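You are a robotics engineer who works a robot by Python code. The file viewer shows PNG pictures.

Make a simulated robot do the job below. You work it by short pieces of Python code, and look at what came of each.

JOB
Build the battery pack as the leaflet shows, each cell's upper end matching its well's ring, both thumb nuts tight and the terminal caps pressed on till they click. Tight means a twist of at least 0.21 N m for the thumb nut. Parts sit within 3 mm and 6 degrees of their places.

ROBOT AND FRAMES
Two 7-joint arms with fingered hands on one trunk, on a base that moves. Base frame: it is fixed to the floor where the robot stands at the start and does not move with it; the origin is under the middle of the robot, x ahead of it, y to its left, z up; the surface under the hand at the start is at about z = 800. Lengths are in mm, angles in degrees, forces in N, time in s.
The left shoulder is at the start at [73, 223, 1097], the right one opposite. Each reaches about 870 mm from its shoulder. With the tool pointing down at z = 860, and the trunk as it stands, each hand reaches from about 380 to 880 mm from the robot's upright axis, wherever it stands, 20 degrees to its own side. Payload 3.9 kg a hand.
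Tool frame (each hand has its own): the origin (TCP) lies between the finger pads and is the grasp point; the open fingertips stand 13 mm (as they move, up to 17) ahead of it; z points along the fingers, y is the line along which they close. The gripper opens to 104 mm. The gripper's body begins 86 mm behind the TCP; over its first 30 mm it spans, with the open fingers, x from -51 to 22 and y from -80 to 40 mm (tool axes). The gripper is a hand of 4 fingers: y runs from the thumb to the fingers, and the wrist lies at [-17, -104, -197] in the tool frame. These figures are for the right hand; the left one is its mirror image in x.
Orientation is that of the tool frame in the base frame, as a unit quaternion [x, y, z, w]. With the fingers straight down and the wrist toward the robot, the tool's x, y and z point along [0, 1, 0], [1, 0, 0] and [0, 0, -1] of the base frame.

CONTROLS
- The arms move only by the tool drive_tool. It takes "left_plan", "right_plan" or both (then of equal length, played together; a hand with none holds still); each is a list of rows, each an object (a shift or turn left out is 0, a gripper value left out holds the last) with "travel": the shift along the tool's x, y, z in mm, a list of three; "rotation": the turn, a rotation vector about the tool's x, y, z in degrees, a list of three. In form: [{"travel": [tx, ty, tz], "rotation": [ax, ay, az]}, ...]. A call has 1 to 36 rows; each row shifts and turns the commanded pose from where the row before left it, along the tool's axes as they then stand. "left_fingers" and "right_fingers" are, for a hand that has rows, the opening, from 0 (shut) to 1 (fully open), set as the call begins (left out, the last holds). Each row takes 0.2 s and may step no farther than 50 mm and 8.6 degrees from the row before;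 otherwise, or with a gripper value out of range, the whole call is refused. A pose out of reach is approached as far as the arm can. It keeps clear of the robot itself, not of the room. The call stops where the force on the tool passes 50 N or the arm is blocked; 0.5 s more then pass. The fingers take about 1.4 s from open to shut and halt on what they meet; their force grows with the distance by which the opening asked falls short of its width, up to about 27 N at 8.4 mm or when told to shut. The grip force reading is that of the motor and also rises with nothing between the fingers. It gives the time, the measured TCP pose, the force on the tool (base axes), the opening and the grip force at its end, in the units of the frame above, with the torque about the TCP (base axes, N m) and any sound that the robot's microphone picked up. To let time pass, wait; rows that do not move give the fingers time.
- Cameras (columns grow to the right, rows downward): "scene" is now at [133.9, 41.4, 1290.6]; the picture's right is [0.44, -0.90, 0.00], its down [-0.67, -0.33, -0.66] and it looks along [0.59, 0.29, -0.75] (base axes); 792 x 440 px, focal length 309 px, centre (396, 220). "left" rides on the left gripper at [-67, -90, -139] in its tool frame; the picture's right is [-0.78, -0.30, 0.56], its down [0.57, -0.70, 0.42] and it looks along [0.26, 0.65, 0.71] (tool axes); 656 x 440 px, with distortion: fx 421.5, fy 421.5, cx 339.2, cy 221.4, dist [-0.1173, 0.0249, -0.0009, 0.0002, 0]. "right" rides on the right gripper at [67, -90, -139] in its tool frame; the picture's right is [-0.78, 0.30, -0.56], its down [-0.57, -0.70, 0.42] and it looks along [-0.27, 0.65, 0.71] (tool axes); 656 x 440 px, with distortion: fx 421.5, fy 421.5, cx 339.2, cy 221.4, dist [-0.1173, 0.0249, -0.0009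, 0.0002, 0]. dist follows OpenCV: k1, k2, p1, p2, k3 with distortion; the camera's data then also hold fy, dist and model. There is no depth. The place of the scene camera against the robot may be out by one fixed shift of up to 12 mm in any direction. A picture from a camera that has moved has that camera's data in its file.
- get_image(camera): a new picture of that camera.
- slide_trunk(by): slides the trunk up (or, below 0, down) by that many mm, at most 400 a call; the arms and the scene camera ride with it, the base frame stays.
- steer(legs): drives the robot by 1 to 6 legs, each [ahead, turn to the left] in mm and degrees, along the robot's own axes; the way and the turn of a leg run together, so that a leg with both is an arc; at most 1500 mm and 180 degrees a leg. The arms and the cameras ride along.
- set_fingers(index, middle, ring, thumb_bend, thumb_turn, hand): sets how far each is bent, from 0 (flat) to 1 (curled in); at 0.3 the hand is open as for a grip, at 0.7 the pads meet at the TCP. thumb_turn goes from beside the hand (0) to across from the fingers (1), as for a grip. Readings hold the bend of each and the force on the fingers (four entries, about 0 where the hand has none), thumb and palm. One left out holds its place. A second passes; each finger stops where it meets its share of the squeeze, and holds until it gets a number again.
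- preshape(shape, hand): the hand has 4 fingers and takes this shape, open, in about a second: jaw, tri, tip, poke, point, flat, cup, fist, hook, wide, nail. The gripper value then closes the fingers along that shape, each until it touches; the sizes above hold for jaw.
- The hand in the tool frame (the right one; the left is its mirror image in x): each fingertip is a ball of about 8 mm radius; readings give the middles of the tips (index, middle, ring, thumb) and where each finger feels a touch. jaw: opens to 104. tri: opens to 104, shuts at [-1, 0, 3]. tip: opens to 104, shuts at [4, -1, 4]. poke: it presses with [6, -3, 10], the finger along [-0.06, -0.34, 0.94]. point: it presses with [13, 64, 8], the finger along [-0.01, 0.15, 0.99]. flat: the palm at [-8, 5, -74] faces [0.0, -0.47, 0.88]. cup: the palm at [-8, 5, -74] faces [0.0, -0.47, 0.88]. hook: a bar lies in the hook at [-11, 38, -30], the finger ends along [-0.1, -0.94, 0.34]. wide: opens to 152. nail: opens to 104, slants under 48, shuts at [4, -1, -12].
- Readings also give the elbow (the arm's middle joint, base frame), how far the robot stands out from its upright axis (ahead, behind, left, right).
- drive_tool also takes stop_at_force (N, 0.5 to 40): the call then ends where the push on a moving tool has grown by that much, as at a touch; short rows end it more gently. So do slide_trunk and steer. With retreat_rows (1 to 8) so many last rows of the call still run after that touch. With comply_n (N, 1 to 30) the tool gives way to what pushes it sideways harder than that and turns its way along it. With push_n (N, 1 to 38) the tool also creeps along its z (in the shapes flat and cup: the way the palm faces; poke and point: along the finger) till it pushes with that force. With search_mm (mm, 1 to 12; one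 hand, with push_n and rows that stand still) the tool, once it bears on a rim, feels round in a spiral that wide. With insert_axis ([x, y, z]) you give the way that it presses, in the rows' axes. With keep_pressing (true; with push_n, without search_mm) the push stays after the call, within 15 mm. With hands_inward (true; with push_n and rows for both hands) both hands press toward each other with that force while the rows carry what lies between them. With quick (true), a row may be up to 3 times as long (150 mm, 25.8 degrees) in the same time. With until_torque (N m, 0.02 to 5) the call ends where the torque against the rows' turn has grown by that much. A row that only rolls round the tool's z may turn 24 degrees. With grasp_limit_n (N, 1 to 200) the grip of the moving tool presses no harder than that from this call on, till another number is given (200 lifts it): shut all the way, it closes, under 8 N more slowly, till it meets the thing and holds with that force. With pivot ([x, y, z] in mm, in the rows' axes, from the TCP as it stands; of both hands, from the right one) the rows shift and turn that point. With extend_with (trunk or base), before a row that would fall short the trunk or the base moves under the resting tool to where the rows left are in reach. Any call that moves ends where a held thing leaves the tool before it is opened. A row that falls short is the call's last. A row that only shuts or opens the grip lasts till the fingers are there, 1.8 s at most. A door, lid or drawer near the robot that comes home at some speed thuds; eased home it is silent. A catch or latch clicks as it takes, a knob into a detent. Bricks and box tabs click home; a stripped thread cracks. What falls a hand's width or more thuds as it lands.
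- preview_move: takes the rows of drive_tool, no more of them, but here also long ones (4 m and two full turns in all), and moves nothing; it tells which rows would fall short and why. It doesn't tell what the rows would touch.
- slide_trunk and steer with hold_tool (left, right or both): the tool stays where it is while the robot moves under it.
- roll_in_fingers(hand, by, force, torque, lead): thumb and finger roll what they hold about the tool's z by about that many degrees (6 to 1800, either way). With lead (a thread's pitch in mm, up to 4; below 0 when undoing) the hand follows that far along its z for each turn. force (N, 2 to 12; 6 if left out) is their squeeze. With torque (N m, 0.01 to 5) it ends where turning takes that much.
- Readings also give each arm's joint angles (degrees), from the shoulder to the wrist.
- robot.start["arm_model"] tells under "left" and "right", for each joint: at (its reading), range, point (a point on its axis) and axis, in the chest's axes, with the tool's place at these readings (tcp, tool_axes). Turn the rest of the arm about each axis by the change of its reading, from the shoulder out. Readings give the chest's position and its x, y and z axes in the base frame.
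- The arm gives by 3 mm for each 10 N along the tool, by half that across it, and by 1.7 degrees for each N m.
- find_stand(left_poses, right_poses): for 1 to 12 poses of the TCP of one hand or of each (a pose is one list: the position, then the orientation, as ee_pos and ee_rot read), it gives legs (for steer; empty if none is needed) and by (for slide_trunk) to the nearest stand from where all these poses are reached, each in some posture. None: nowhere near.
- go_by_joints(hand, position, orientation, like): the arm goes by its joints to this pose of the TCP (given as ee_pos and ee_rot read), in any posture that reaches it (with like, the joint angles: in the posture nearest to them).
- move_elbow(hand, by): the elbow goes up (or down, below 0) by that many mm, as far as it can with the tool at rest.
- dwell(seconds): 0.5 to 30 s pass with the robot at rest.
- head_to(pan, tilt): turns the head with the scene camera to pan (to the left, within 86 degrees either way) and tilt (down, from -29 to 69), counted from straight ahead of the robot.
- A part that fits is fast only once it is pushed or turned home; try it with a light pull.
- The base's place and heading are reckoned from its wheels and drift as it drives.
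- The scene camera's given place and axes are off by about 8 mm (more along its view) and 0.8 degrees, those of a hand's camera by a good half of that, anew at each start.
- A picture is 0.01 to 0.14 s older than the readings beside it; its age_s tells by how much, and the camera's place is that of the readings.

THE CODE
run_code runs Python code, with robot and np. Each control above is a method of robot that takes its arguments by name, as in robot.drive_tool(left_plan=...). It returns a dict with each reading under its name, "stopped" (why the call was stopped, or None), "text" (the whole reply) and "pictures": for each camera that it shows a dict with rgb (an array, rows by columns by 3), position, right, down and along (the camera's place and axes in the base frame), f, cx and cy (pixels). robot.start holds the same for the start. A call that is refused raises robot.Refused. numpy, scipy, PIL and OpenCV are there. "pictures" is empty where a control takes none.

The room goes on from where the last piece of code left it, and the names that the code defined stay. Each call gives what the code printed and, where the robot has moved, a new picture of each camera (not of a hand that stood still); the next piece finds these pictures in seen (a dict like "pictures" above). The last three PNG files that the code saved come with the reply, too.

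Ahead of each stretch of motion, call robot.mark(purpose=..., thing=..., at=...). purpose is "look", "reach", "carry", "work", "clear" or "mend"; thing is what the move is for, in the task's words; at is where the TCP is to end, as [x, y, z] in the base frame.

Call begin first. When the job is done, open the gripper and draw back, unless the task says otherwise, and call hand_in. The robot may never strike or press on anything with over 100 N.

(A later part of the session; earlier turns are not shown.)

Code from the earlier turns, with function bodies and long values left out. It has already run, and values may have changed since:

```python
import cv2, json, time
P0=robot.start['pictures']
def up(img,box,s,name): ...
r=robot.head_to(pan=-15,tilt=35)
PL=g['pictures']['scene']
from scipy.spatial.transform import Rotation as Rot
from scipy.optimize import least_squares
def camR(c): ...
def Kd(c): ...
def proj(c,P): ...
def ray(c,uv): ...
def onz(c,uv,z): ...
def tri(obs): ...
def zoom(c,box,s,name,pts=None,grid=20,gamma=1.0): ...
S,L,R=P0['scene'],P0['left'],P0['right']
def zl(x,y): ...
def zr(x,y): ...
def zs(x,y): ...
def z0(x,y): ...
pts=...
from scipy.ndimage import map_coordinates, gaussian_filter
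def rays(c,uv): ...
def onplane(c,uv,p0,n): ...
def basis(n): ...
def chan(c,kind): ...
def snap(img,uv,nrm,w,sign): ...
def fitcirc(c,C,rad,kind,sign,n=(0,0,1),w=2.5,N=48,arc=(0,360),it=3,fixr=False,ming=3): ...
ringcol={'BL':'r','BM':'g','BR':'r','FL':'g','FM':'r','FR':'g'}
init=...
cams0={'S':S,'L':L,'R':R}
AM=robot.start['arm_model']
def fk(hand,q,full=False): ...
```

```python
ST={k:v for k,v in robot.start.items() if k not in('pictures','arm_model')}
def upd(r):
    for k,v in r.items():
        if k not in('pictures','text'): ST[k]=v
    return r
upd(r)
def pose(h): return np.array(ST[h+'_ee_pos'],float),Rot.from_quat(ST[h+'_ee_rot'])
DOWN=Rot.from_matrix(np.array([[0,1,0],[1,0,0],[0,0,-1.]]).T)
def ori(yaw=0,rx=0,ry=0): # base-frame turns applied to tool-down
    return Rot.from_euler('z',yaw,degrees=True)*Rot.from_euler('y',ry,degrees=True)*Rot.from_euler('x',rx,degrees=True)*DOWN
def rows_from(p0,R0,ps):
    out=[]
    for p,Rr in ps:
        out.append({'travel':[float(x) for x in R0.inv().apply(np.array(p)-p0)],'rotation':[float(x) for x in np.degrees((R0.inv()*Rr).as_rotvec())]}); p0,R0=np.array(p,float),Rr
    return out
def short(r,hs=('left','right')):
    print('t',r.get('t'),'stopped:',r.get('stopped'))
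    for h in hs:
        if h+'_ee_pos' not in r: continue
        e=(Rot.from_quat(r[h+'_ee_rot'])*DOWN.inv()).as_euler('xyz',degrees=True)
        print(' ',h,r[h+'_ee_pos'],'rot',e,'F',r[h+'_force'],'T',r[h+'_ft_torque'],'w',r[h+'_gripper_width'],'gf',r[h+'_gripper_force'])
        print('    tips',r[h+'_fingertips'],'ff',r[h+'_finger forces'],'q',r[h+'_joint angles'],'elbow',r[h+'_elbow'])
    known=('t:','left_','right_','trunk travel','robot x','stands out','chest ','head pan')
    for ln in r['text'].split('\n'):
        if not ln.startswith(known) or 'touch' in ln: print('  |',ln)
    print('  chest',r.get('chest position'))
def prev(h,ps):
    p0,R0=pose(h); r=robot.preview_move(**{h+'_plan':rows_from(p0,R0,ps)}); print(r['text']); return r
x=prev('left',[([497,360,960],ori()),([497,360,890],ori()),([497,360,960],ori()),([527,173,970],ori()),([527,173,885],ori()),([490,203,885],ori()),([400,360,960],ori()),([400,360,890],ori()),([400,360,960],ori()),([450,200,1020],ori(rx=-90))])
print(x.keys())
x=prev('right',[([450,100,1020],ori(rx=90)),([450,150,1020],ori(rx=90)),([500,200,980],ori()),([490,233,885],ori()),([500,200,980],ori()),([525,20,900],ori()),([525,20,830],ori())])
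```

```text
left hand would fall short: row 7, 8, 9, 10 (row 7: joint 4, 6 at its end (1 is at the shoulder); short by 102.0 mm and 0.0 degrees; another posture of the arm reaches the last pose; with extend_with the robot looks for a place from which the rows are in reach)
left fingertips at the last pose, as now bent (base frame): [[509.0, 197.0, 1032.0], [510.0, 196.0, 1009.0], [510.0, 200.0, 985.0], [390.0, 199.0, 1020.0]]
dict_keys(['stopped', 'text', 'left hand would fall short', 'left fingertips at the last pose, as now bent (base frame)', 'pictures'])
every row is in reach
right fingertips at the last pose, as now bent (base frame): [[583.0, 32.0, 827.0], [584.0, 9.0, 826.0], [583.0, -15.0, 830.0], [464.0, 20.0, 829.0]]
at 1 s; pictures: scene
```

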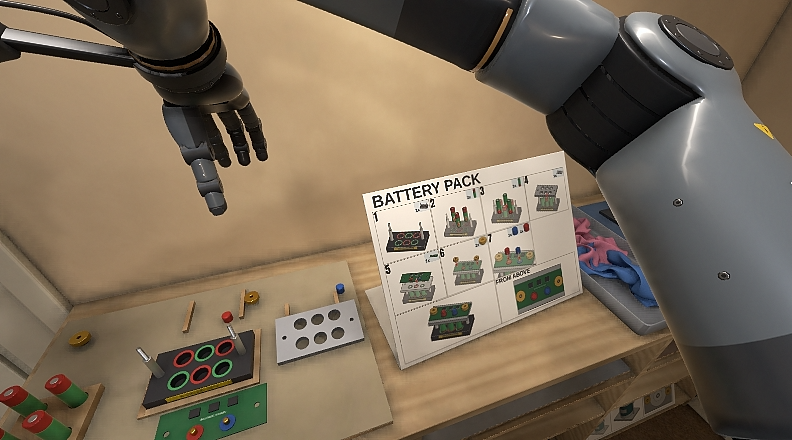

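```python
def ik(h,p,Rr,q0,chest,wn=0.0,iters=200):
    m=AM[h]; lo,hi=np.array(m['range']).T; mid=(lo+hi)/2; half=(hi-lo)/2
    pt=np.array(p,float)-np.array(chest); Rt=Rr.as_matrix()
    def f(q):
        P,T=fk(h,q); return np.r_[(P-pt),np.degrees(Rot.from_matrix(T@Rt.T).as_rotvec())*3,((q-mid)/half)**4*.5]
    so=least_squares(f,np.clip(q0,lo+.5,hi-.5),bounds=(lo,hi),max_nfev=iters)
    q=so.x; e=np.linalg.norm(f(q)[:6]); P,T,ps,ax=fk(h,q,True)
    return q,e,np.minimum(q-lo,hi-q).min(),ps[3]+np.array(chest)
keyL=[([497,407,890],ori()),([400,360,890],ori()),([400,360,970],ori()),([400,360,890],ori(yaw=-30)),([527,173,885],ori()),([490,203,970],ori()),([490,203,970],ori(yaw=-30)),([480,200,1020],ori(rx=-90)),([508,260,900],ori()),([425,200,830],ori())]
keyR=[([480,150,1020],ori(rx=90)),([490,233,885],ori()),([490,233,885],ori(yaw=30)),([490,233,970],ori()),([525,20,830],ori()),([425,200,830],ori()),([508,145,900],ori())]
for dz in (0,100,200,300):
    print('dz',dz)
    for h,ks in(('left',keyL),('right',keyR)):
        q=np.array(ST[h+'_joint angles'])
        for p,Rr in ks:
            q,e,mg,el=ik(h,p,Rr,q,[0,0,1097+dz]); print('  ',h,p,np.round(q),'err',round(e,1),'margin',round(mg),np.round(el))
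```

```text
dz 0
   left [497, 407, 890] [-15.  75.  14. 127.  60. -65.  31.] err 0.0 margin 17 [  55.  505. 1028.]
   left [400, 360, 890] [-66.  85.  51. 144.  62. -49.  44.] err 9.4 margin 0 [ -22.  499. 1140.]
   left [400, 360, 970] [-66.  84.  70. 144.  81. -60.  38.] err 8.8 margin 0 [ -27.  497. 1147.]
   left [400, 360, 890] [-31.  62.  34. 140.  80. -71.  -5.] err 0.0 margin 4 [-18. 482. 994.]
   left [527, 173, 885] [ 35.  67. -41. 134.  40. -81.  67.] err 0.0 margin 10 [ 216.  466. 1017.]
   left [490, 203, 970] [ 32.  78. -23. 142.  58. -86.  65.] err 0.0 margin 2 [ 186.  491. 1064.]
   left [490, 203, 970] [ 23.  79. -10. 138.  76. -72.  29.] err 0.0 margin 6 [ 161.  499. 1061.]
   left [480, 200, 1020] [-10.  37.  20. 132. 106. -52.  46.] err 0.0 margin 12 [ 49. 404. 871.]
   left [508, 260, 900] [ 13.  72. -15. 137.  47. -78.  54.] err 0.0 margin 7 [ 140.  493. 1012.]
   left [425, 200, 830] [ -9.  -1. -17. 142. -11. -97.   8.] err 0.0 margin 2 [ 52. 210. 807.]
   right [480, 150, 1020] [  17.   15.  -27.  115. -134.   32. -108.] err 0.0 margin 29 [ 184. -277.  834.]
   right [490, 233, 885] [ 114.    6.  -94.   69. -101.   70.  -89.] err 0.0 margin 29 [ 344. -101. 1203.]
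   right [490, 233, 885] [ 108.   16.  -93.   77. -102.   53. -116.] err 0.0 margin 39 [ 364. -153. 1196.]
   right [490, 233, 970] [121.  11. -91.  69. -93.  74. -95.] err 0.0 margin 34 [ 331. -112. 1248.]
   right [525, 20, 830] [ 100.   42.  -99.  102. -118.   63.  -87.] err 0.0 margin 42 [ 362. -292. 1191.]
   right [425, 200, 830] [ 113.    7.  -98.   85. -106.   70.  -72.] err 0.0 margin 30 [ 348. -109. 1203.]
   right [508, 145, 900] [ 112.   23.  -96.   86. -103.   68.  -88.] err 0.0 margin 46 [ 359. -185. 1228.]
dz 100
   left [497, 407, 890] [-12.  57.   3. 122.  43. -64.  23.] err 0.0 margin 22 [  47.  465. 1038.]
   left [400, 360, 890] [-22.  21.  11. 141.  25. -82.   4.] err 0.0 margin 3 [-18. 328. 940.]
   left [400, 360, 970] [   3.   -1.   23.  144.   12. -111.  -15.] err 0.0 margin 0 [113. 228. 910.]
   left [400, 360, 890] [-27.  45.  18. 135.  62. -71. -16.] err 0.0 margin 9 [ -27.  430. 1015.]
   left [527, 173, 885] [ 22.  56. -44. 126.  22. -75.  63.] err 0.0 margin 18 [ 186.  445. 1045.]
   left [490, 203, 970] [ 13.  54. -23. 139.  30. -89.  53.] err 0.0 margin 5 [ 156.  446. 1030.]
   left [490, 203, 970] [ 10.  60. -14. 136.  54. -74.  21.] err 0.0 margin 8 [ 139.  467. 1054.]
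   left [480, 200, 1020] [-12.  23.  17. 123. 102. -61.  30.] err 0.0 margin 21 [ 34. 342. 934.]
   left [508, 260, 900] [  3.  54. -20. 130.  27. -75.  45.] err 0.0 margin 14 [ 109.  450. 1020.]
   left [425, 200, 830] [-19.  13. -21. 133.  -7. -76.  20.] err 0.0 margin 11 [ -5. 273. 920.]
   right [480, 150, 1020] [  68.   46.  -99.  105.  -65.  -39. -129.] err 0.0 margin 39 [ 336. -357. 1142.]
   right [490, 233, 885] [ 102.   -1.  -97.   64. -112.   67.  -84.] err 0.0 margin 22 [ 351.  -88. 1236.]
   right [490, 233, 885] [ 100.    9.  -98.   72. -112.   47. -110.] err 0.0 margin 32 [ 368. -134. 1242.]
   right [490, 233, 970] [ 112.    5.  -95.   69. -102.   69.  -88.] err 0.0 margin 28 [ 346.  -99. 1294.]
   right [525, 20, 830] [  93.   33. -105.   95. -129.   58.  -79.] err 0.0 margin 35 [ 377. -263. 1239.]
   right [425, 200, 830] [ 100.   -0. -102.   78. -119.   69.  -69.] err 0.0 margin 23 [ 355.  -96. 1224.]
   right [508, 145, 900] [ 104.   16. -101.   83. -113.   64.  -81.] err 0.0 margin 39 [ 371. -164. 1273.]
dz 200
   left [497, 407, 890] [-12.  43.  -3. 111.  33. -56.  15.] err 0.0 margin 33 [  42.  421. 1086.]
   left [400, 360, 890] [-27.  19.   4. 129.  20. -65.   2.] err 0.0 margin 15 [ -46.  314. 1044.]
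   left [400, 360, 970] [-23.  19.  10. 138.  24. -79.   3.] err 0.0 margin 6 [ -24.  318. 1038.]
   left [400, 360, 890] [-25.  32.   9. 125.  52. -66. -28.] err 0.0 margin 19 [ -30.  377. 1070.]
   left [527, 173, 885] [  9.  40. -40. 113.   7. -67.  53.] err 0.0 margin 31 [ 138.  391. 1069.]
   left [490, 203, 970] [ -3.  20. -19. 128.   3. -84.  26.] err 0.0 margin 16 [  83.  312. 1021.]
   left [490, 203, 970] [  1.  47. -19. 129.  39. -68.  12.] err 0.0 margin 15 [ 103.  427. 1093.]
   left [480, 200, 1020] [-12.  17.  14. 109. 105. -64.  13.] err 0.0 margin 35 [  33.  316. 1024.]
   left [508, 260, 900] [ -2.  45. -25. 118.  15. -63.  41.] err 0.0 margin 26 [  84.  417. 1081.]
   left [425, 200, 830] [ -7.  50. -45. 120.  -6. -56.  64.] err 0.0 margin 24 [  57.  432. 1095.]
   right [480, 150, 1020] [  40.   37.  -77.   90.  -99.  -25. -118.] err 0.0 margin 54 [ 269. -351. 1119.]
   right [490, 233, 885] [  88.   -9.  -99.   52. -124.   63.  -84.] err 0.0 margin 14 [ 337.  -75. 1256.]
   right [490, 233, 885] [  88.    1. -102.   62. -122.   43. -108.] err 0.0 margin 24 [ 359. -116. 1270.]
   right [490, 233, 970] [ 100.   -2.  -98.   63. -114.   66.  -84.] err 0.0 margin 21 [ 350.  -86. 1324.]
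   right [525, 20, 830] [  84.   22. -112.   83. -137.   52.  -72.] err 0.0 margin 27 [ 378. -228. 1278.]
   right [425, 200, 830] [  83.   -7. -105.   65. -132.   66.  -70.] err 0.0 margin 16 [ 339.  -89. 1235.]
   right [508, 145, 900] [  93.    8. -105.   73. -122.   60.  -77.] err 0.0 margin 31 [ 371. -143. 1304.]
dz 300
   left [497, 407, 890] [ -9.  38. -11.  95.  28. -43.  13.] err 0.0 margin 49 [  53.  398. 1166.]
   left [400, 360, 890] [-21.  63. -31. 110.   2. -30.  61.] err 0.0 margin 34 [   9.  472. 1260.]
   left [400, 360, 970] [ -7.  95. -50. 122.  -8. -27.  99.] err 0.0 margin 22 [  76.  513. 1397.]
   left [400, 360, 890] [  0.  82. -58. 102.  -3.  -1.  64.] err 0.0 margin 42 [  86.  506. 1333.]
   left [527, 173, 885] [ 14.  42. -54.  96.   1. -51.  67.] err 0.0 margin 48 [ 157.  393. 1177.]
   left [490, 203, 970] [  1.  46. -39. 117.   5. -62.  54.] err 0.0 margin 27 [  98.  416. 1182.]
   left [490, 203, 970] [  6.  58. -40. 117.  32. -45.  24.] err 0.0 margin 27 [ 119.  457. 1232.]
   left [480, 200, 1020] [ -8.  15.  13.  90. 108. -68.  -5.] err 0.0 margin 38 [  56.  303. 1118.]
   left [508, 260, 900] [ -5.  33. -27. 102.   6. -51.  37.] err 0.0 margin 42 [  72.  370. 1147.]
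   left [425, 200, 830] [ -5.  43. -50.  99. -15. -43.  71.] err 0.0 margin 45 [  64.  402. 1168.]
   right [480, 150, 1020] [  45.   27.  -92.   69. -105.  -40. -104.] err 0.0 margin 50 [ 288. -303. 1212.]
   right [490, 233, 885] [  69.  -21.  -97.   27. -138.   54.  -91.] err 0.0 margin 2 [ 282.  -48. 1277.]
   right [490, 233, 885] [  72.   -9. -102.   41. -131.   36. -114.] err 0.0 margin 14 [ 322.  -94. 1288.]
   right [490, 233, 970] [  85.  -10.  -99.   50. -126.   62.  -85.] err 0.0 margin 13 [ 332.  -73. 1344.]
   right [525, 20, 830] [  73.   11. -116.   63. -142.   45.  -70.] err 0.0 margin 22 [ 358. -192. 1303.]
   right [425, 200, 830] [  65.  -17. -107.   42. -144.   58.  -76.] err 0.0 margin 6 [ 287.  -73. 1254.]
   right [508, 145, 900] [  80.   -1. -108.   57. -131.   54.  -78.] err 0.0 margin 22 [ 350. -123. 1324.]
at 1 s; pictures: none, as the robot has not moved
```

```python
V=[]  # views
def addview(cam,pic,tag=''):
    v=dict(cam=cam,pic=pic,tag=tag,st=dict(ST)); V.append(v); return len(V)-1
for cn,c in (('scene',S),('left',L),('right',R)): 
    V.append(dict(cam=cn,pic=c,tag='start',st={k:v for k,v in robot.start.items() if k not in('pictures','arm_model')}))
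addview('scene',PL,'leaf')
def snapv(cam,tag=''):
    g=robot.get_image(camera=cam); upd(g); i=addview(cam,g['pictures'][cam],tag); print('view',i,cam,tag); return i
robot.mark(purpose="reach",thing="first cell",at=[497,407,890])
upd(robot.head_to(pan=23,tilt=55))
r=upd(robot.slide_trunk(by=180,hold_tool='both')); short(r)
r=upd(robot.preshape(shape='tri',hand='left')); short(r,['left'])
for cn in('scene','left','right'): snapv(cn,'raised')
```

```text
t 6.1 stopped: None
  left [398.0, 411.8, 1077.8] rot [-0.08  0.24  0.08] F [-0.9, 0.3, -0.9] T [-0.02, -0.01, -0.02] w 103.6 gf 0.1
    tips [[-11.9, 59.4, 3.4], [10.9, 60.6, 4.0], [35.3, 60.2, 0.2], [-0.4, -60.2, 1.8]] ff [0.0, 0.0, 0.0, 0.0, 0.0, 0.1] q [-16.7, 38.8, 30.0, 142.3, 50.1, -92.9, 11.6] elbow [12.3, 413.0, 1063.0]
  right [525.4, 72.7, 1139.9] rot [0. 0. 0.] F [0.4, 0.5, 0.0] T [-0.03, 0.01, 0.01] w 103.7 gf 0.0
    tips [[12.3, 58.9, 2.9], [-10.9, 60.2, 4.1], [-34.6, 60.1, 0.3], [-0.2, -59.5, 0.9]] ff [0.1, 0.1, 0.0, 0.0, 0.1, 0.1] q [95.6, 38.9, -72.7, 96.5, -114.6, 83.9, -101.1] elbow [367.8, -283.3, 1357.0]
  chest [-0.0, -0.5, 1276.9]
t 7.0 stopped: None
  left [399.5, 411.4, 1077.9] rot [0.08 0.08 0.08] F [1.4, 0.1, 0.5] T [0.0, -0.01, -0.01] w 103.7 gf 0.2
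    tips [[-11.9, 59.4, 3.4], [10.9, 60.6, 4.0], [30.1, -6.7, -49.3], [-0.4, -60.2, 1.8]] ff [0.0, 0.0, 0.1, 0.0, 0.1, 0.0] q [-16.6, 38.8, 30.1, 142.3, 50.2, -93.0, 11.7] elbow [14.6, 416.6, 1064.1]
  chest [0.1, -0.5, 1276.9]
view 4 scene raised
view 5 left raised
view 6 right raised
at 7 s; pictures: scene
```

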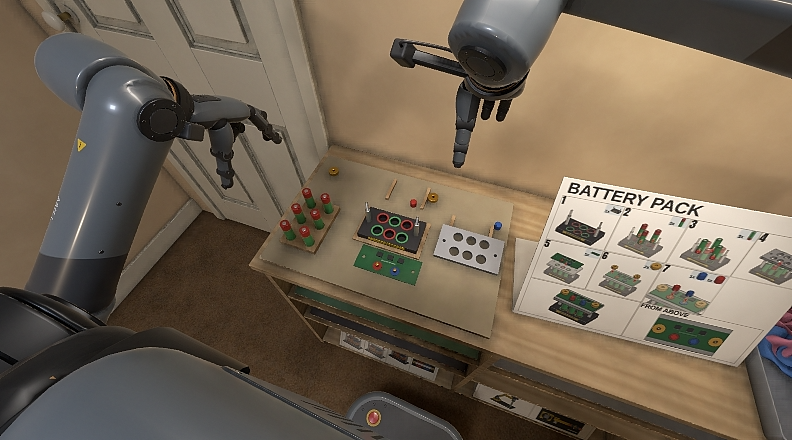

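```python
from scipy.spatial.transform import Slerp
from scipy.ndimage import gaussian_filter1d
CMD={}
def cur(h):
    return CMD.get(h) or pose(h)
def dense(p0,R0,wps,blend,smm,sdeg):
    P=[np.array(p0,float)]+[np.array(w[0],float) for w in wps]; Rs=[R0]+[w[1] for w in wps]
    pp=[];qq=[]
    for i in range(len(P)-1):
        d=max(np.linalg.norm(P[i+1]-P[i]),np.degrees((Rs[i].inv()*Rs[i+1]).magnitude())*smm/sdeg,1e-3)
        n=max(int(np.ceil(d/.5)),1); t=np.arange(n)/n
        pp.append(P[i]+np.outer(t,P[i+1]-P[i])); qq.append(Slerp([0,1],Rot.concatenate([Rs[i],Rs[i+1]]))(t).as_quat())
    pp=np.vstack(pp+[P[-1][None]]); qq=np.vstack(qq+[Rs[-1].as_quat()[None]])
    for i in range(1,len(qq)):
        if qq[i]@qq[i-1]<0: qq[i]*=-1
    if blend>0 and len(wps)>1:
        s=blend/.5/2; k=int(4*s)+1
        pad=lambda a:np.vstack([np.repeat(a[:1],k,0),a,np.repeat(a[-1:],k,0)])
        pp=gaussian_filter1d(pad(pp),s,axis=0,mode='nearest'); qq=gaussian_filter1d(pad(qq),s,axis=0,mode='nearest'); qq/=np.linalg.norm(qq,axis=1)[:,None]
    dd=np.maximum(np.linalg.norm(np.diff(pp,axis=0),axis=1)/smm,np.degrees(2*np.linalg.norm(np.diff(qq,axis=0),axis=1))/sdeg)
    return pp,qq,np.r_[0,np.cumsum(dd+1e-12)]
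def prof(n):
    v=np.minimum(1,np.minimum((np.arange(n)+1)/2.5,(n-np.arange(n))/3.)); return np.cumsum(v)/v.sum(),v.sum()
def need(T):
    n=1
    while prof(n)[1]<T: n+=1
    return n
def sample(D,n):
    pp,qq,s=D; u=prof(n)[0]*s[-1]
    return [(np.array([np.interp(x,s,pp[:,j]) for j in range(3)]),Rot.from_quat([np.interp(x,s,qq[:,j]) for j in range(4)])) for x in u]
LOG=[]
def go(left=None,right=None,lf=None,rf=None,smm=36,sdeg=7.5,blend=15,nmin=1,hold=0,dry=False,quiet=False,**kw):
    W={h:w for h,w in(('left',left),('right',right)) if w is not None}
    D={h:dense(*cur(h),w,blend,smm,sdeg) for h,w in W.items()}
    n=max([need(d[2][-1]) for d in D.values()]+[nmin])
    PS={h:sample(d,n) for h,d in D.items()}
    for h in PS: PS[h]+= [PS[h][-1]]*hold
    a={h+'_plan':rows_from(*cur(h),PS[h]) for h in PS}
    if dry:
        r=robot.preview_move(**a); print(n,'rows;',r['text']); return PS
    if lf is not None: a['left_fingers']=float(lf)
    if rf is not None: a['right_fingers']=float(rf)
    r=upd(robot.drive_tool(**a,**kw)); LOG.append(r)
    for h in PS:
        tgt=PS[h][-1]; p,Rr=pose(h)
        print(h,n,'rows; off target',p-tgt[0],np.degrees((Rr*tgt[1].inv()).as_rotvec()))
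        CMD[h]=tgt if (r['stopped'] is None and not any(k in kw for k in('push_n','comply_n'))) else None
    if not quiet: short(r,list(PS))
    return r
def grab(r,tag,cams=None):
    out={}
    for cn,pic in r.get('pictures',{}).items():
        if cams is None or cn in cams: out[cn]=addview(cn,pic,tag)
    print('views',out); return out
CMD['left']=(np.array([399.1,411.6,1078.5]),ori())
CMD['right']=(np.array([525.8,72.0,1140.3]),ori())
r=go(left=[([492,360,975],ori())],lf=0.36)
print(r['pictures'].keys())
grab(r,'above c1')
```

```text
left 6 rows; off target [ 1.  -0.7  2.3] [0.   0.16 0.08]
t 8.7 stopped: None
  left [493.0, 359.3, 977.3] rot [0.   0.16 0.08] F [-0.6, 0.0, -0.3] T [-0.01, 0.0, -0.02] w 35.0 gf 0.0
    tips [[-9.2, 23.7, 4.4], [11.1, 25.4, 4.7], [29.3, -7.7, -54.6], [-0.1, -24.8, 2.7]] ff [0.0, 0.0, 0.1, 0.1, 0.0, 0.1] q [-7.3, 37.8, 3.1, 126.4, 30.6, -78.0, 17.7] elbow [64.2, 406.9, 1046.1]
  | left joints allow a turn about the tool's z of: [210.0, -110.0]
  chest [0.1, -0.5, 1276.9]
dict_keys([])
views {}
at 9 s; pictures: scene, left
```

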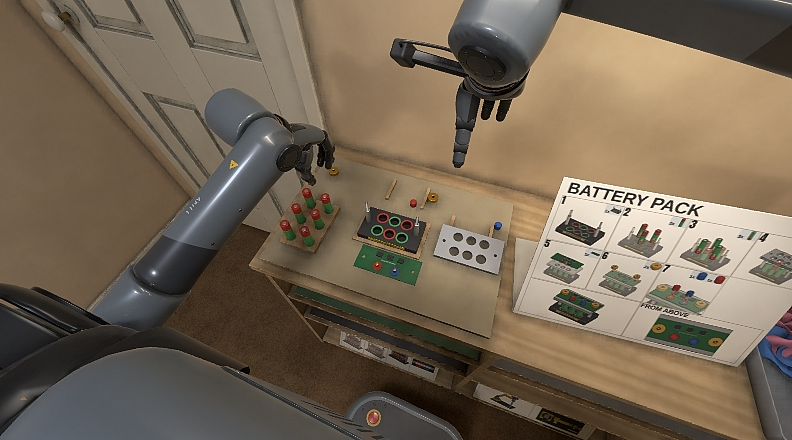

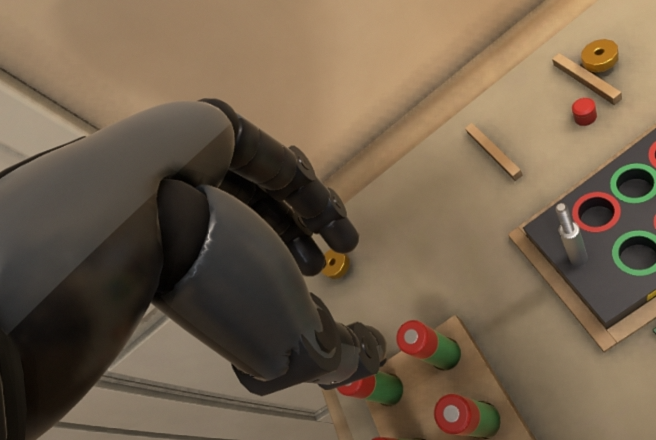

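```python
i=snapv('left','above c1'); print(ST['left_ee_pos'],ST['left_ee_rot'],V[i]['pic']['position'],seen['left']['position'])
for v in V:
    if v['cam']!='scene':
        h=v['cam']; p=np.array(v['st'][h+'_ee_pos']); Rr=Rot.from_quat(v['st'][h+'_ee_rot'])
        print(h,v['tag'],p,Rr.inv().apply(v['pic']['position']-p),np.round(Rr.inv().apply(v['pic']['along']),4).tolist())
zoom(V[i]['pic'],(280,190,656,440),3,'a.png',gamma=.7)
```

```text
view 7 left above c1
[493.0, 359.3, 977.3] [0.707, 0.708, -0.001, -0.001] [ 403.8  293.5 1116. ] [ 403.8  293.5 1116. ]
left start [ 399.1  411.6 1078.9] [ -66.28  -88.79 -138.97] [0.2618, 0.6496, 0.7138]
right start [ 526.3   72.  1140.5] [  66.7  -89.7 -138.8] [-0.2634, 0.6488, 0.7139]
left raised [ 399.5  411.4 1077.9] [ -66.18  -89.39 -139.87] [0.2618, 0.6494, 0.714]
right raised [ 526.2   72.3 1139.2] [  66.7  -89.4 -140. ] [-0.2632, 0.6489, 0.714]
left above c1 [493.  359.3 977.3] [ -65.67  -89.68 -138.45] [0.2625, 0.6511, 0.7122]
at 9 s; pictures: a.png
```

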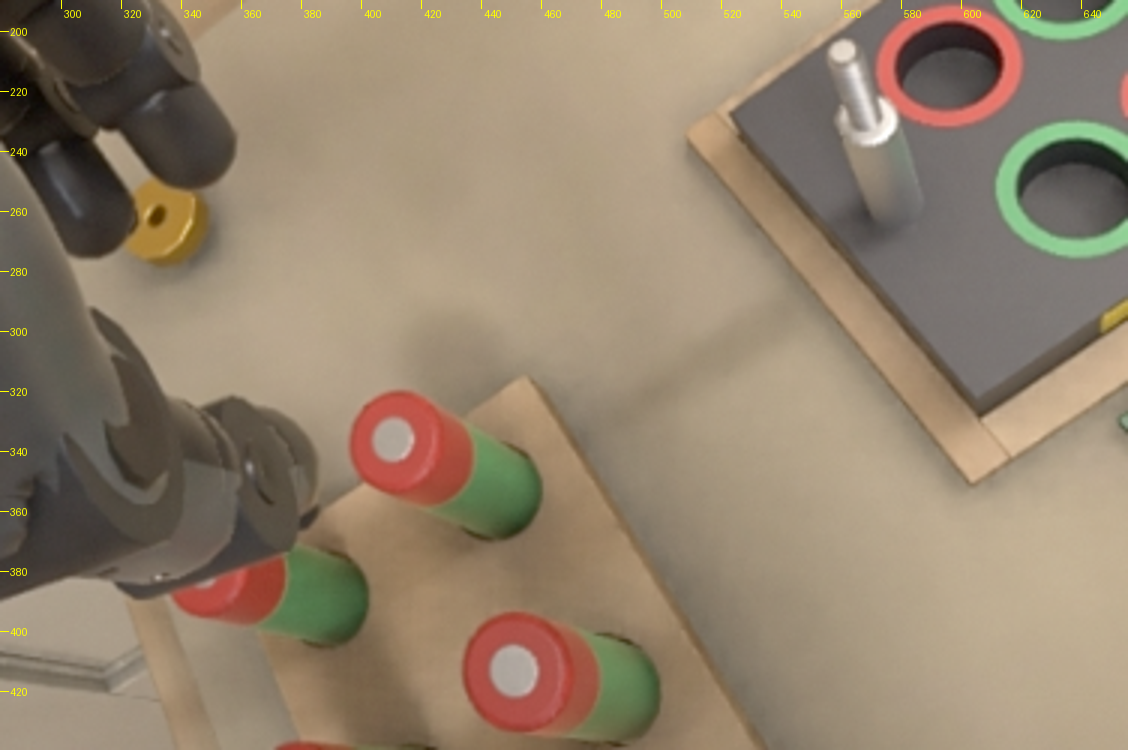

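```python
CAL={'scene':np.zeros(9),'left':np.zeros(6),'right':np.zeros(6)}
def corr(pic,cam,cal=None,dv=None):
    x=(cal or CAL)[cam]; Rc=camR(pic); c=dict(pic)
    u,s_,vt=np.linalg.svd(Rc); Rc=u@vt
    pos=np.array(pic['position'],float)+Rc.T@x[:3]
    if cam=='scene': pos=pos+x[6:9]
    Rn=Rot.from_rotvec(np.radians(x[3:6])).as_matrix().T@Rc
    if dv is not None:
        pos=pos+dv[:3]; Rn=Rn@Rot.from_rotvec(np.radians(dv[3:6])).as_matrix().T
    c['position']=pos; c['right'],c['down'],c['along']=Rn; return c
DV={}
def C_(i): return corr(V[i]['pic'],V[i]['cam'],None,DV.get(i))
FE={}  # name -> position
SPEC={}
for k,col in ringcol.items(): SPEC['w'+k]=dict(rad=10.7,kind=col,sign=1)
for k in range(1,7): SPEC['c%d'%k]=dict(rad=4.2,kind='b',sign=-1)
OB=[]  # (view, name, uv, sigma)
def setob(i,n,uv,sg):
    global OB
    OB=[o for o in OB if not(o[0]==i and o[1]==n)]+[(i,n,np.array(uv,float),sg)]
def circob(i,n,uv0=None,z=None,w=2.,sg=.2,minn=20,pr=True):
    c=C_(i); sp=SPEC[n]
    C=FE[n] if uv0 is None else onz(c,uv0,z if z is not None else FE[n][2])
    f=fitcirc(c,C,sp['rad'],sp['kind'],sp['sign'],w=w)
    if f is None or f['n']<minn or abs(f['r']-sp['rad'])>1.0: 
        if pr: print('  miss',i,n)
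        return None
    if pr: print('  ',i,n,f['C'],'r',round(f['r'],2),'n',f['n'],'rms',round(f['rms'],2))
    setob(i,n,f['uv'],sg*(1 if f['n']>40 else 2)); return f
for k,o in pts.items():
    nm=k.replace('ring','w'); FE[nm]=tri(o)[0]
    for c,uv in o: setob([j for j in range(3) if V[j]['pic'] is c][0],nm,uv,.6)
FE['wFM']=np.array([488,202,840.])
for cn,i in(('S',0),('L',1),('R',2)):
    for k,uv in init[cn].items(): circob(i,'w'+k,uv,840,pr=False)
for k in range(1,7): circob(1,'c%d'%k,pts['c%d'%k][0][1],895)
za=lambda x,y:(280+x/3-.5,190+y/3-.5)
circob(7,'c1',za(393,438),895);circob(7,'c2',za(513,670),895);circob(7,'wBL',za(948,66),840);circob(7,'wFL',za(1078,188),840);circob(7,'wBM',(633,183),840)
setob(7,'studL',za(843,51),.5); setob(7,'shL',za(866,117),.7); setob(7,'nutL',za(157,215),.5); setob(7,'nutR',(599.5,52.5),.7); setob(7,'capR',(584.5,107),.7)
HP=np.array([508,202,840,2.8,37,30.,57,72,43]) # holder x,y,ztop,yaw,row gap,col gap,stud half gap,stud h,shoulder h
def holder(HP):
    x,y,z,yaw,a,b,s,hs,hh=HP; Rz=Rot.from_euler('z',yaw,degrees=True).as_matrix(); o=np.array([x,y,z]); d={}
    for r_,sx in(('B',.5),('F',-.5)):
        for c_,sy in(('L',1),('M',0),('R',-1)): d['w'+r_+c_]=o+Rz@[sx*a,sy*b,0]
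    for c_,sy in(('L',1),('R',-1)):
        d['stud'+c_]=o+Rz@[0,sy*s,hs]; d['sh'+c_]=o+Rz@[0,sy*s,hh]
    return d
SAMEZ=[(['c%d'%k for k in range(1,7)],.15),(['nutL','nutR'],.2),(['capR','capB'],.2)]
ZFIX={}
TOOLOB=[] # (view, tool-frame point of hand, hand, uv, sigma)
OFF={'left':np.array([-66.2,-89.4,-139.1]),'right':np.array([66.6,-89.5,-139.1])}
def BA(verbose=True,sv=(.25,.03)):
    global HP
    hn=set(holder(HP)); names=sorted({o[1] for o in OB}-hn); vs=sorted({o[0] for o in OB})
    byv={i:[o for o in OB if o[0]==i] for i in vs}
    x0=np.r_[CAL['scene'],CAL['left'],CAL['right'],HP,np.concatenate([FE[n] for n in names]),np.concatenate([DV.get(i,np.zeros(6)) for i in vs])]
    nf=30+3*len(names)
    def unp(x):
        cal={'scene':x[:9],'left':x[9:15],'right':x[15:21]}; F=holder(x[21:30]); F.update({n:x[30+3*j:33+3*j] for j,n in enumerate(names)})
        return cal,F,{i:x[nf+6*j:nf+6*j+6] for j,i in enumerate(vs)}
    def res(x,split=False):
        cal,F,dv=unp(x); out=[];pr={}
        for i in vs:
            c=corr(V[i]['pic'],V[i]['cam'],cal,dv[i]); o=byv[i]
            e=proj(c,[F[a[1]] for a in o])-np.array([a[2] for a in o]); pr[i]=e
            e=e/np.array([a[3] for a in o])[:,None]; nn=np.linalg.norm(e,axis=1)[:,None]
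            out.append((e/(1+(nn/3)**2)**.25).ravel()); out.append(dv[i]/np.repeat(sv,3))
        out+=[cal['scene']/[4,4,6,.5,.5,.5,6,6,6],cal['left']/[2.5,2.5,3.5,.3,.3,.3],cal['right']/[2.5,2.5,3.5,.3,.3,.3]]
        for ns,sg in SAMEZ:
            z=np.array([F[n][2] for n in ns if n in F]); out.append((z-z.mean())/sg)
        for n,(z,sg) in ZFIX.items():
            if n in F: out.append([(F[n][2]-z)/sg])
        for fn in EXTRA: out.append(np.ravel(fn(cal,F,dv)))
        out.append((x[30:nf]-x0[30:nf])/200)
        return pr if split else np.concatenate(out)
    so=least_squares(res,x0,x_scale='jac',max_nfev=40); x=so.x; cal,F,dv=unp(x)
    CAL.update(cal); FE.update(F); DV.update(dv); HP=x[21:30]
    sd=np.sqrt(np.diag(np.linalg.inv(so.jac.T@so.jac)))
    print('cost',round(so.cost,1),'n',len(so.fun)-len(x)); print('scene',cal['scene']); print('left',cal['left'],'sd',sd[9:15]); print('right',cal['right'],'sd',sd[15:21]); print('HP',HP,'sd',sd[21:30])
    if verbose:
        for j,n in enumerate(names): print(' ',n,F[n],'sd',sd[30+3*j:33+3*j])
    pr=res(x,True)
    for i in vs:
        bad=[(a[1],np.round(e,1).tolist()) for a,e in zip(byv[i],pr[i]) if np.linalg.norm(e)>2.5*a[3]]
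        if verbose or bad: print(' view',i,V[i]['cam'],'rms',round(float(np.sqrt((pr[i]**2).mean())),2),'dv',dv[i],bad)
EXTRA=[]
BA()
```

```text
1 c1 [498.19 363.66 895.  ] r 4.36 n 48 rms 0.08
   1 c2 [450.13 361.33 895.  ] r 4.27 n 48 rms 0.05
   1 c3 [402.01 359.01 895.  ] r 4.2 n 48 rms 0.06
   1 c4 [495.85 411.73 895.  ] r 4.4 n 48 rms 0.11
   1 c5 [447.76 409.43 895.  ] r 4.36 n 48 rms 0.06
   1 c6 [399.68 407.03 895.  ] r 4.29 n 48 rms 0.05
   7 c1 [500.32 362.28 895.  ] r 4.29 n 48 rms 0.07
   7 c2 [452.96 359.96 895.  ] r 4.22 n 48 rms 0.03
   7 wBL [528.3  229.91 840.  ] r 10.8 n 48 rms 0.03
   7 wFL [491.25 228.14 840.  ] r 10.86 n 37 rms 0.03
   7 wBM [529.79 199.74 840.  ] r 10.81 n 44 rms 0.03
cost 19.2 n 155
scene [ 2.45 -1.62  6.4  -0.42 -0.05  0.32  8.68 -1.88 -2.38]
left [ 0.16  3.19 -0.92 -0.12 -0.34 -0.22] sd [1.95 1.98 2.44 0.16 0.13 0.17]
right [ 2.15 -0.69 -0.17 -0.05  0.53 -0.19] sd [2.   1.95 2.39 0.2  0.2  0.19]
HP [511.83 199.62 833.8    3.    37.86  30.78  59.24  72.6   44.5 ] sd [2.3  1.94 2.97 0.19 0.22 0.17 0.37 0.67 0.7 ]
  c1 [502.1  367.98 884.36] sd [2.29 2.03 2.51]
  c2 [452.5  365.21 884.35] sd [2.25 2.02 2.51]
  c3 [402.84 362.51 884.36] sd [2.24 2.   2.52]
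  c4 [499.48 417.61 884.36] sd [2.34 2.07 2.52]
  c5 [449.79 414.88 884.36] sd [2.3  2.05 2.52]
  c6 [400.13 412.05 884.36] sd [2.27 2.05 2.52]
  capB [623.19 -32.79 828.43] sd [2.85 2.67 3.32]
  capR [608.52 181.66 828.43] sd [2.65 2.05 3.32]
  chip3 [446.19 150.24 817.84] sd [2.31 2.03 3.72]
  matBR [718.78 -58.32 809.54] sd [4.31 3.21 5.1 ]
  nutL [626.94 424.35 829.43] sd [2.87 2.39 3.3 ]
  nutR [642.74 140.2  829.43] sd [2.77 2.13 3.3 ]
  pcbBL [452.39 249.32 817.13] sd [2.42 2.02 3.51]
  plBL [569.01  90.15 833.04] sd [2.71 2.18 4.04]
  plFL [486.74  86.04 823.27] sd [2.4  2.14 3.79]
  plh1 [548.47  46.85 832.22] sd [2.63 2.3  3.95]
  plh3 [551.55 -14.59 832.36] sd [2.71 2.57 3.98]
  plh4 [510.8   45.02 827.75] sd [2.49 2.28 3.84]
  plhL [528.04  74.64 830.18] sd [2.52 2.19 3.88]
  stickLnear [598.87 251.94 820.43] sd [2.64 2.06 3.39]
 view 0 scene rms 0.29 dv [ 0.02 -0.   -0.    0.    0.   -0.  ] []
 view 1 left rms 0.13 dv [ 0.03  0.12 -0.05  0.01  0.    0.01] []
 view 2 right rms 0.16 dv [ 0.01 -0.01  0.02 -0.01 -0.   -0.  ] []
 view 7 left rms 0.37 dv [-0.05 -0.11  0.04 -0.01 -0.   -0.  ] []
at 9 s; pictures: none, as the robot has not moved
```

```python
def mountR(h):
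    vs=[v for v in V[:7] if v['cam']==h]
    Ms=[Rot.from_quat(v['st'][h+'_ee_rot']).inv()*Rot.from_matrix(camR(v['pic']).T) for v in vs]
    return Rot.concatenate(Ms).mean()
MR={'left':mountR('left'),'right':mountR('right')}
print(MR['left'].as_matrix().T.round(4).tolist(),MR['right'].as_matrix().T.round(4).tolist())
# mirror-average the two mounts
Mx=np.diag([-1,1,1.]); a=MR['left'].as_matrix(); b=Mx@MR['right'].as_matrix()@np.diag([-1,1,1.])
m=Rot.concatenate([Rot.from_matrix(a),Rot.from_matrix(b)]).mean().as_matrix()
MR={'left':Rot.from_matrix(m),'right':Rot.from_matrix(Mx@m@np.diag([-1,1,1.]))}
OFF={'left':np.array([-66.4,-89.5,-139.1]),'right':np.array([66.4,-89.5,-139.1])}
def toolpose(pic,h):
    Rt=Rot.from_matrix(camR(pic).T)*MR[h].inv(); return np.array(pic['position'])-Rt.apply(OFF[h]),Rt
def sphere_px(c,C,r,N=40):
    o=np.array(c['position']); d=C-o; D=np.linalg.norm(d); e1,e2,n=basis(d); th=np.linspace(0,2*np.pi,N,endpoint=False)
    rr=r*np.sqrt(1-(r/D)**2); return proj(c,C-n*r*r/D+rr*(np.outer(np.cos(th),e1)+np.outer(np.sin(th),e2)))
def tips_px(i,h=None,c=None,tp=None):
    v=V[i]; h=h or v['cam']; c=c or C_(i)
    p,Rt=tp or (toolpose(v['pic'],h) if v['cam']==h else (np.array(v['st'][h+'_ee_pos']),Rot.from_quat(v['st'][h+'_ee_rot'])))
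    return np.vstack([sphere_px(c,p+Rt.apply(t),8) for t in v['st'][h+'_fingertips']])
zoom(V[7]['pic'],(270,190,400,400),6,'a.png',pts=tips_px(7),gamma=.55)
zoom(V[1]['pic'],(250,140,370,250),6,'b.png',pts=tips_px(1),gamma=.55)
zoom(V[2]['pic'],(310,140,430,250),6,'c.png',pts=tips_px(2),gamma=.55)
```

```text
[[-0.7762, -0.2978, 0.5556], [0.5735, -0.6996, 0.4262], [0.2618, 0.6495, 0.7139]] [[-0.7761, 0.2971, -0.5562], [-0.573, -0.7005, 0.4254], [-0.2632, 0.6489, 0.7139]]
at 9 s; pictures: a.png, b.png, c.png
```

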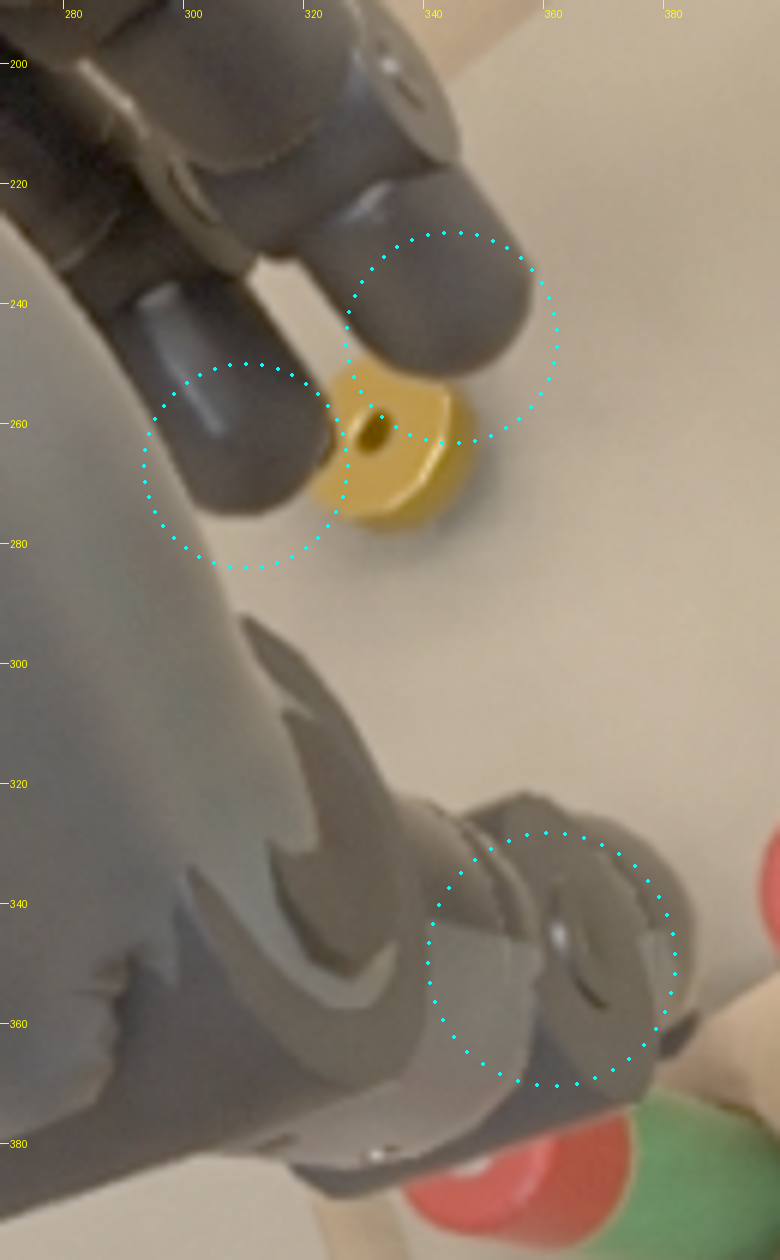

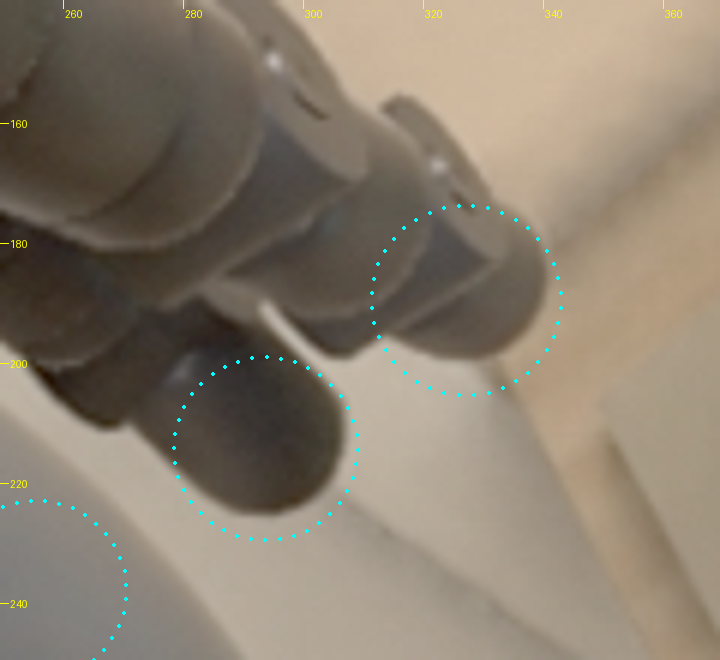

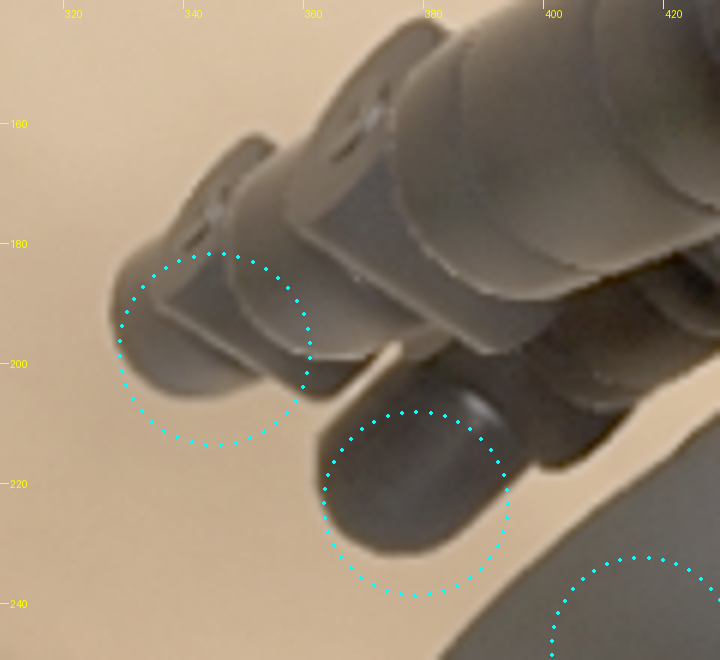

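```python
c=C_(7)
for n in('c1','c2'):
    for dz in(0,-1,-2,-3):
        f=fitcirc(c,FE[n]+[0,0,dz],10,'red',-1,arc=(-40,130),w=2.5); print(n,dz,f['C']-FE[n],round(f['r'],2),round(f['rms'],2))
for n in('wBL','wFL','wBM'):
    f=fitcirc(c,FE[n],11,ringcol[n[1:]],1); print(n,f['C']-FE[n],f['r'])
def circ(C,r,N=48,n=(0,0,1)):
    e1,e2,n=basis(n); th=np.linspace(0,2*np.pi,N,endpoint=False); return np.array(C)+r*(np.outer(np.cos(th),e1)+np.outer(np.sin(th),e2))
# rack corner, frame corners: two left views + scene
setob(1,'rackBR',zl(398,650),.6); setob(7,'rackBR',za(528,376),.5); setob(0,'rackBR',z0(416,262),.7); FE['rackBR']=np.array([520,340,825.])
setob(1,'frFL',zl(714,694),.6); setob(7,'frFL',za(973,483),.5); setob(0,'frFL',zs(94,424),.7); FE['frFL']=np.array([460,280,820.])
setob(1,'frBL',zl(504,483),.6); setob(7,'frBL',za(686,137),.5); FE['frBL']=np.array([560,280,820.])
BA(False); print(FE['rackBR'],FE['frFL'],FE['frBL'],FE['c1'])
c=C_(7)
pp=[circ(FE['wBL']+[0,0,dz],11) for dz in(0,-12)]+[circ(FE['wFL']+[0,0,dz],11) for dz in(0,-10)]
zoom(c,(540,170,656,290),8,'a.png',pts=proj(c,np.vstack(pp)),gamma=.55)
pp=[circ(FE[n]+[0,0,dz],10.2) for dz in(-2,-22,-60) for n in('c1','c2')]
zoom(c,(380,305,510,440),8,'b.png',pts=proj(c,np.vstack(pp)),gamma=.7)
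```

```text
c1 0 [-0.41 -0.22  0.  ] 10.03 0.02
c1 -1 [ 0.03  0.09 -1.  ] 10.08 0.02
c1 -2 [ 0.47  0.41 -2.  ] 10.12 0.02
c1 -3 [ 0.9   0.72 -3.  ] 10.16 0.02
c2 0 [-0.29 -0.38  0.  ] 10.15 0.02
c2 -1 [-0.07 -0.08 -1.  ] 10.2 0.02
c2 -2 [ 0.16  0.23 -2.  ] 10.24 0.02
c2 -3 [ 0.38  0.53 -3.  ] 10.29 0.02
wBL [-0.02  0.03  0.  ] 11.030767044298619
wFL [-0.03 -0.01  0.  ] 11.075364266209842
wBM [0.06 0.   0.  ] 11.029906372187103
cost 20.9 n 171
scene [ 2.44 -1.51  6.53 -0.37 -0.05  0.32  8.59 -1.9  -2.64]
left [ 0.13  3.13 -0.93 -0.13 -0.34 -0.23] sd [1.95 1.98 2.44 0.16 0.13 0.17]
right [ 2.12 -0.67 -0.14 -0.04  0.52 -0.18] sd [2.   1.95 2.39 0.2  0.2  0.19]
HP [511.79 199.64 834.04   3.01  37.84  30.76  59.21  72.55  44.45] sd [2.3  1.94 2.94 0.19 0.22 0.17 0.37 0.67 0.7 ]
[523.46 348.54 826.54] [455.78 279.57 819.13] [555.55 286.02 824.27] [502.11 367.94 884.42]
at 9 s; pictures: a.png, b.png
```

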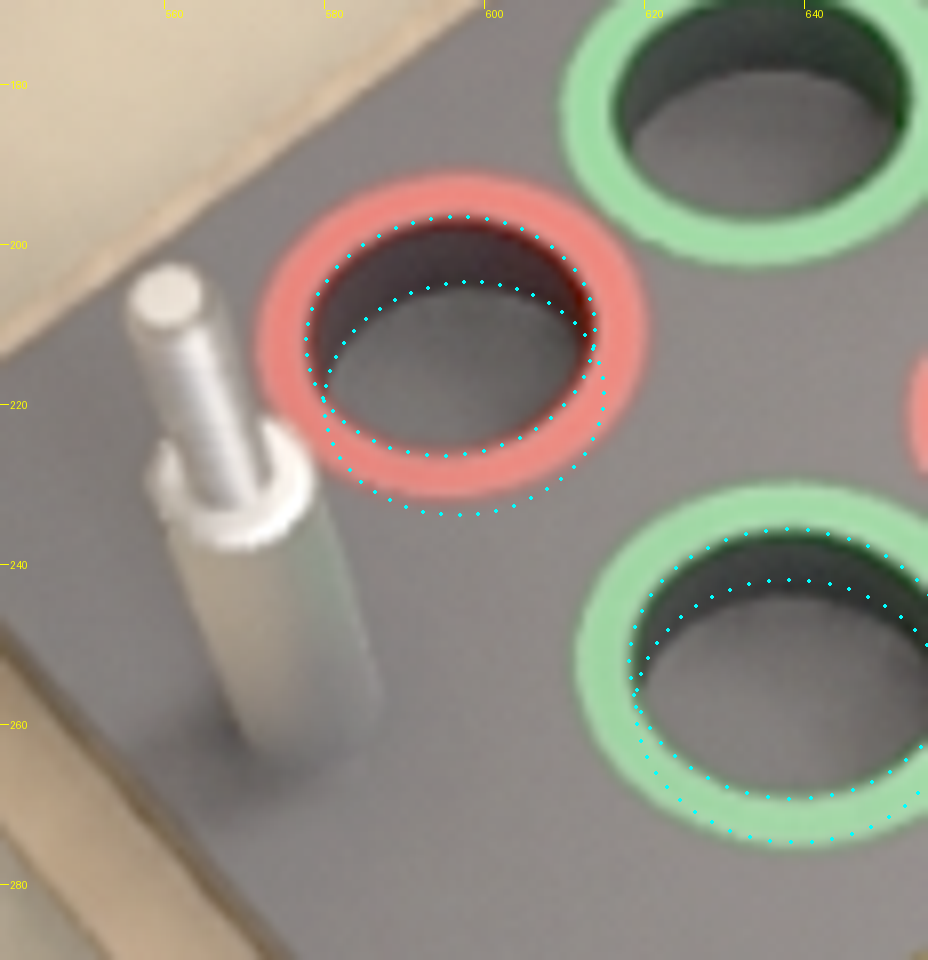

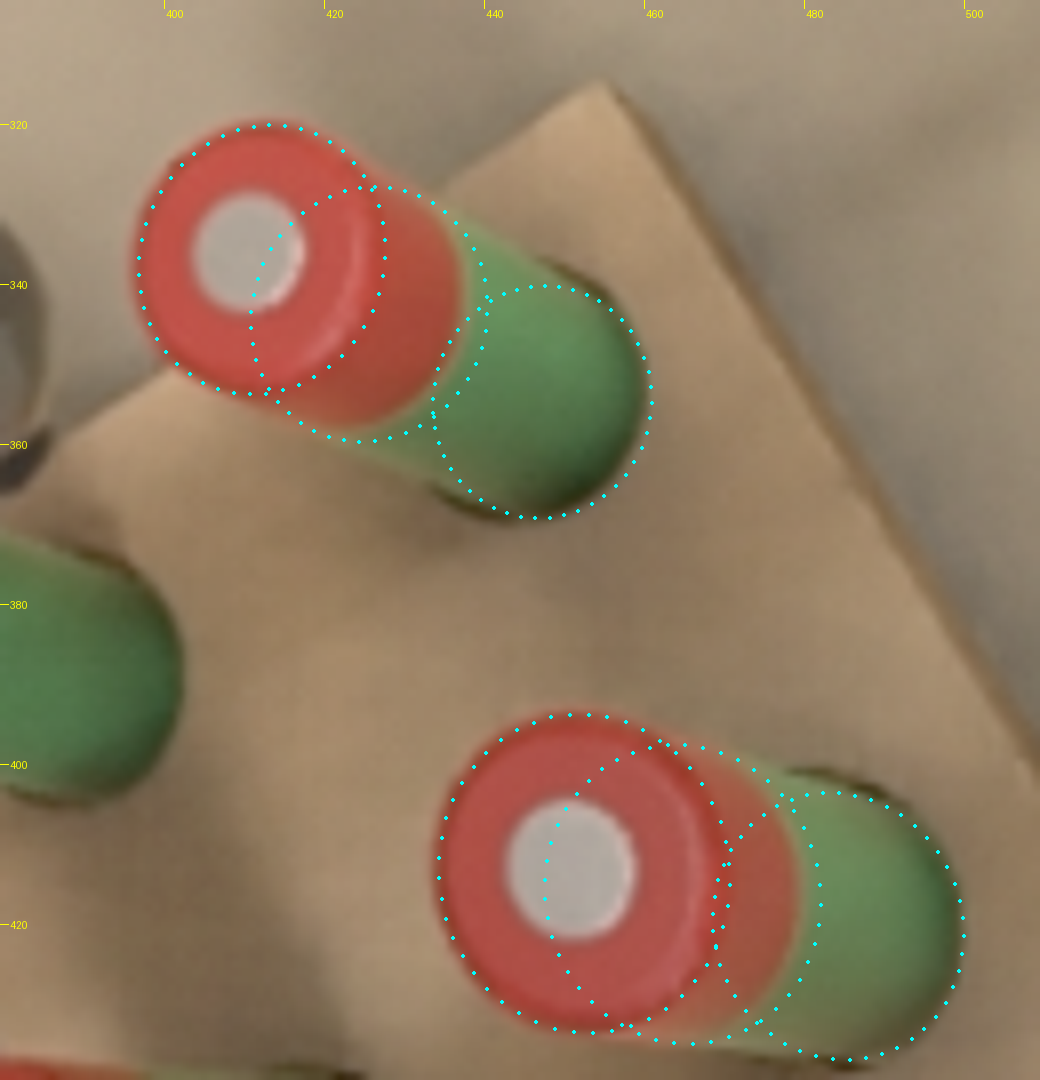

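```python
print(toolpose(V[7]['pic'],'left')[0])
g1=FE['c1']+[-1.5,-1.3,-5.5]
robot.mark(purpose="reach",thing="first cell",at=[float(x) for x in g1])
r=go(left=[(g1+[0,0,35],ori()),(g1,ori())],smm=25)
i=snapv('left','at c1'); p,Rt=toolpose(V[i]['pic'],'left'); print(p,p-g1,np.degrees((Rt*DOWN.inv()).as_rotvec()))
c=C_(i)
zoom(c,(250,190,500,440),4,'a.png',pts=proj(c,np.vstack([circ(FE[n]+[0,0,-1],10.4) for n in('c1','c2','c4')])),gamma=.7)
```

```text
[493.2  360.05 976.91]
left 6 rows; off target [-1.21 -0.24 -0.72] [0.08 0.08 0.08]
t 10.4 stopped: None
  left [499.4, 366.4, 878.2] rot [0.08 0.08 0.08] F [0.7, 0.6, -0.3] T [-0.01, 0.01, 0.01] w 37.2 gf 0.1
    tips [[-9.1, 26.4, 4.1], [10.8, 25.9, 4.4], [30.4, -7.1, -54.2], [0.3, -27.4, 3.6]] ff [0.1, 0.0, 0.1, 0.0, 0.1, 0.1] q [-10.0, 33.6, -2.6, 114.5, 24.9, -63.5, 13.9] elbow [48.7, 380.7, 1031.7]
  | left joints allow a turn about the tool's z of: [210.0, -200.0]
  chest [0.1, -0.7, 1276.9]
view 8 left at c1
[499.65 366.37 878.41] [-0.96 -0.27 -0.52] [0.06 0.11 0.08]
at 10 s; pictures: scene, left, a.png
```

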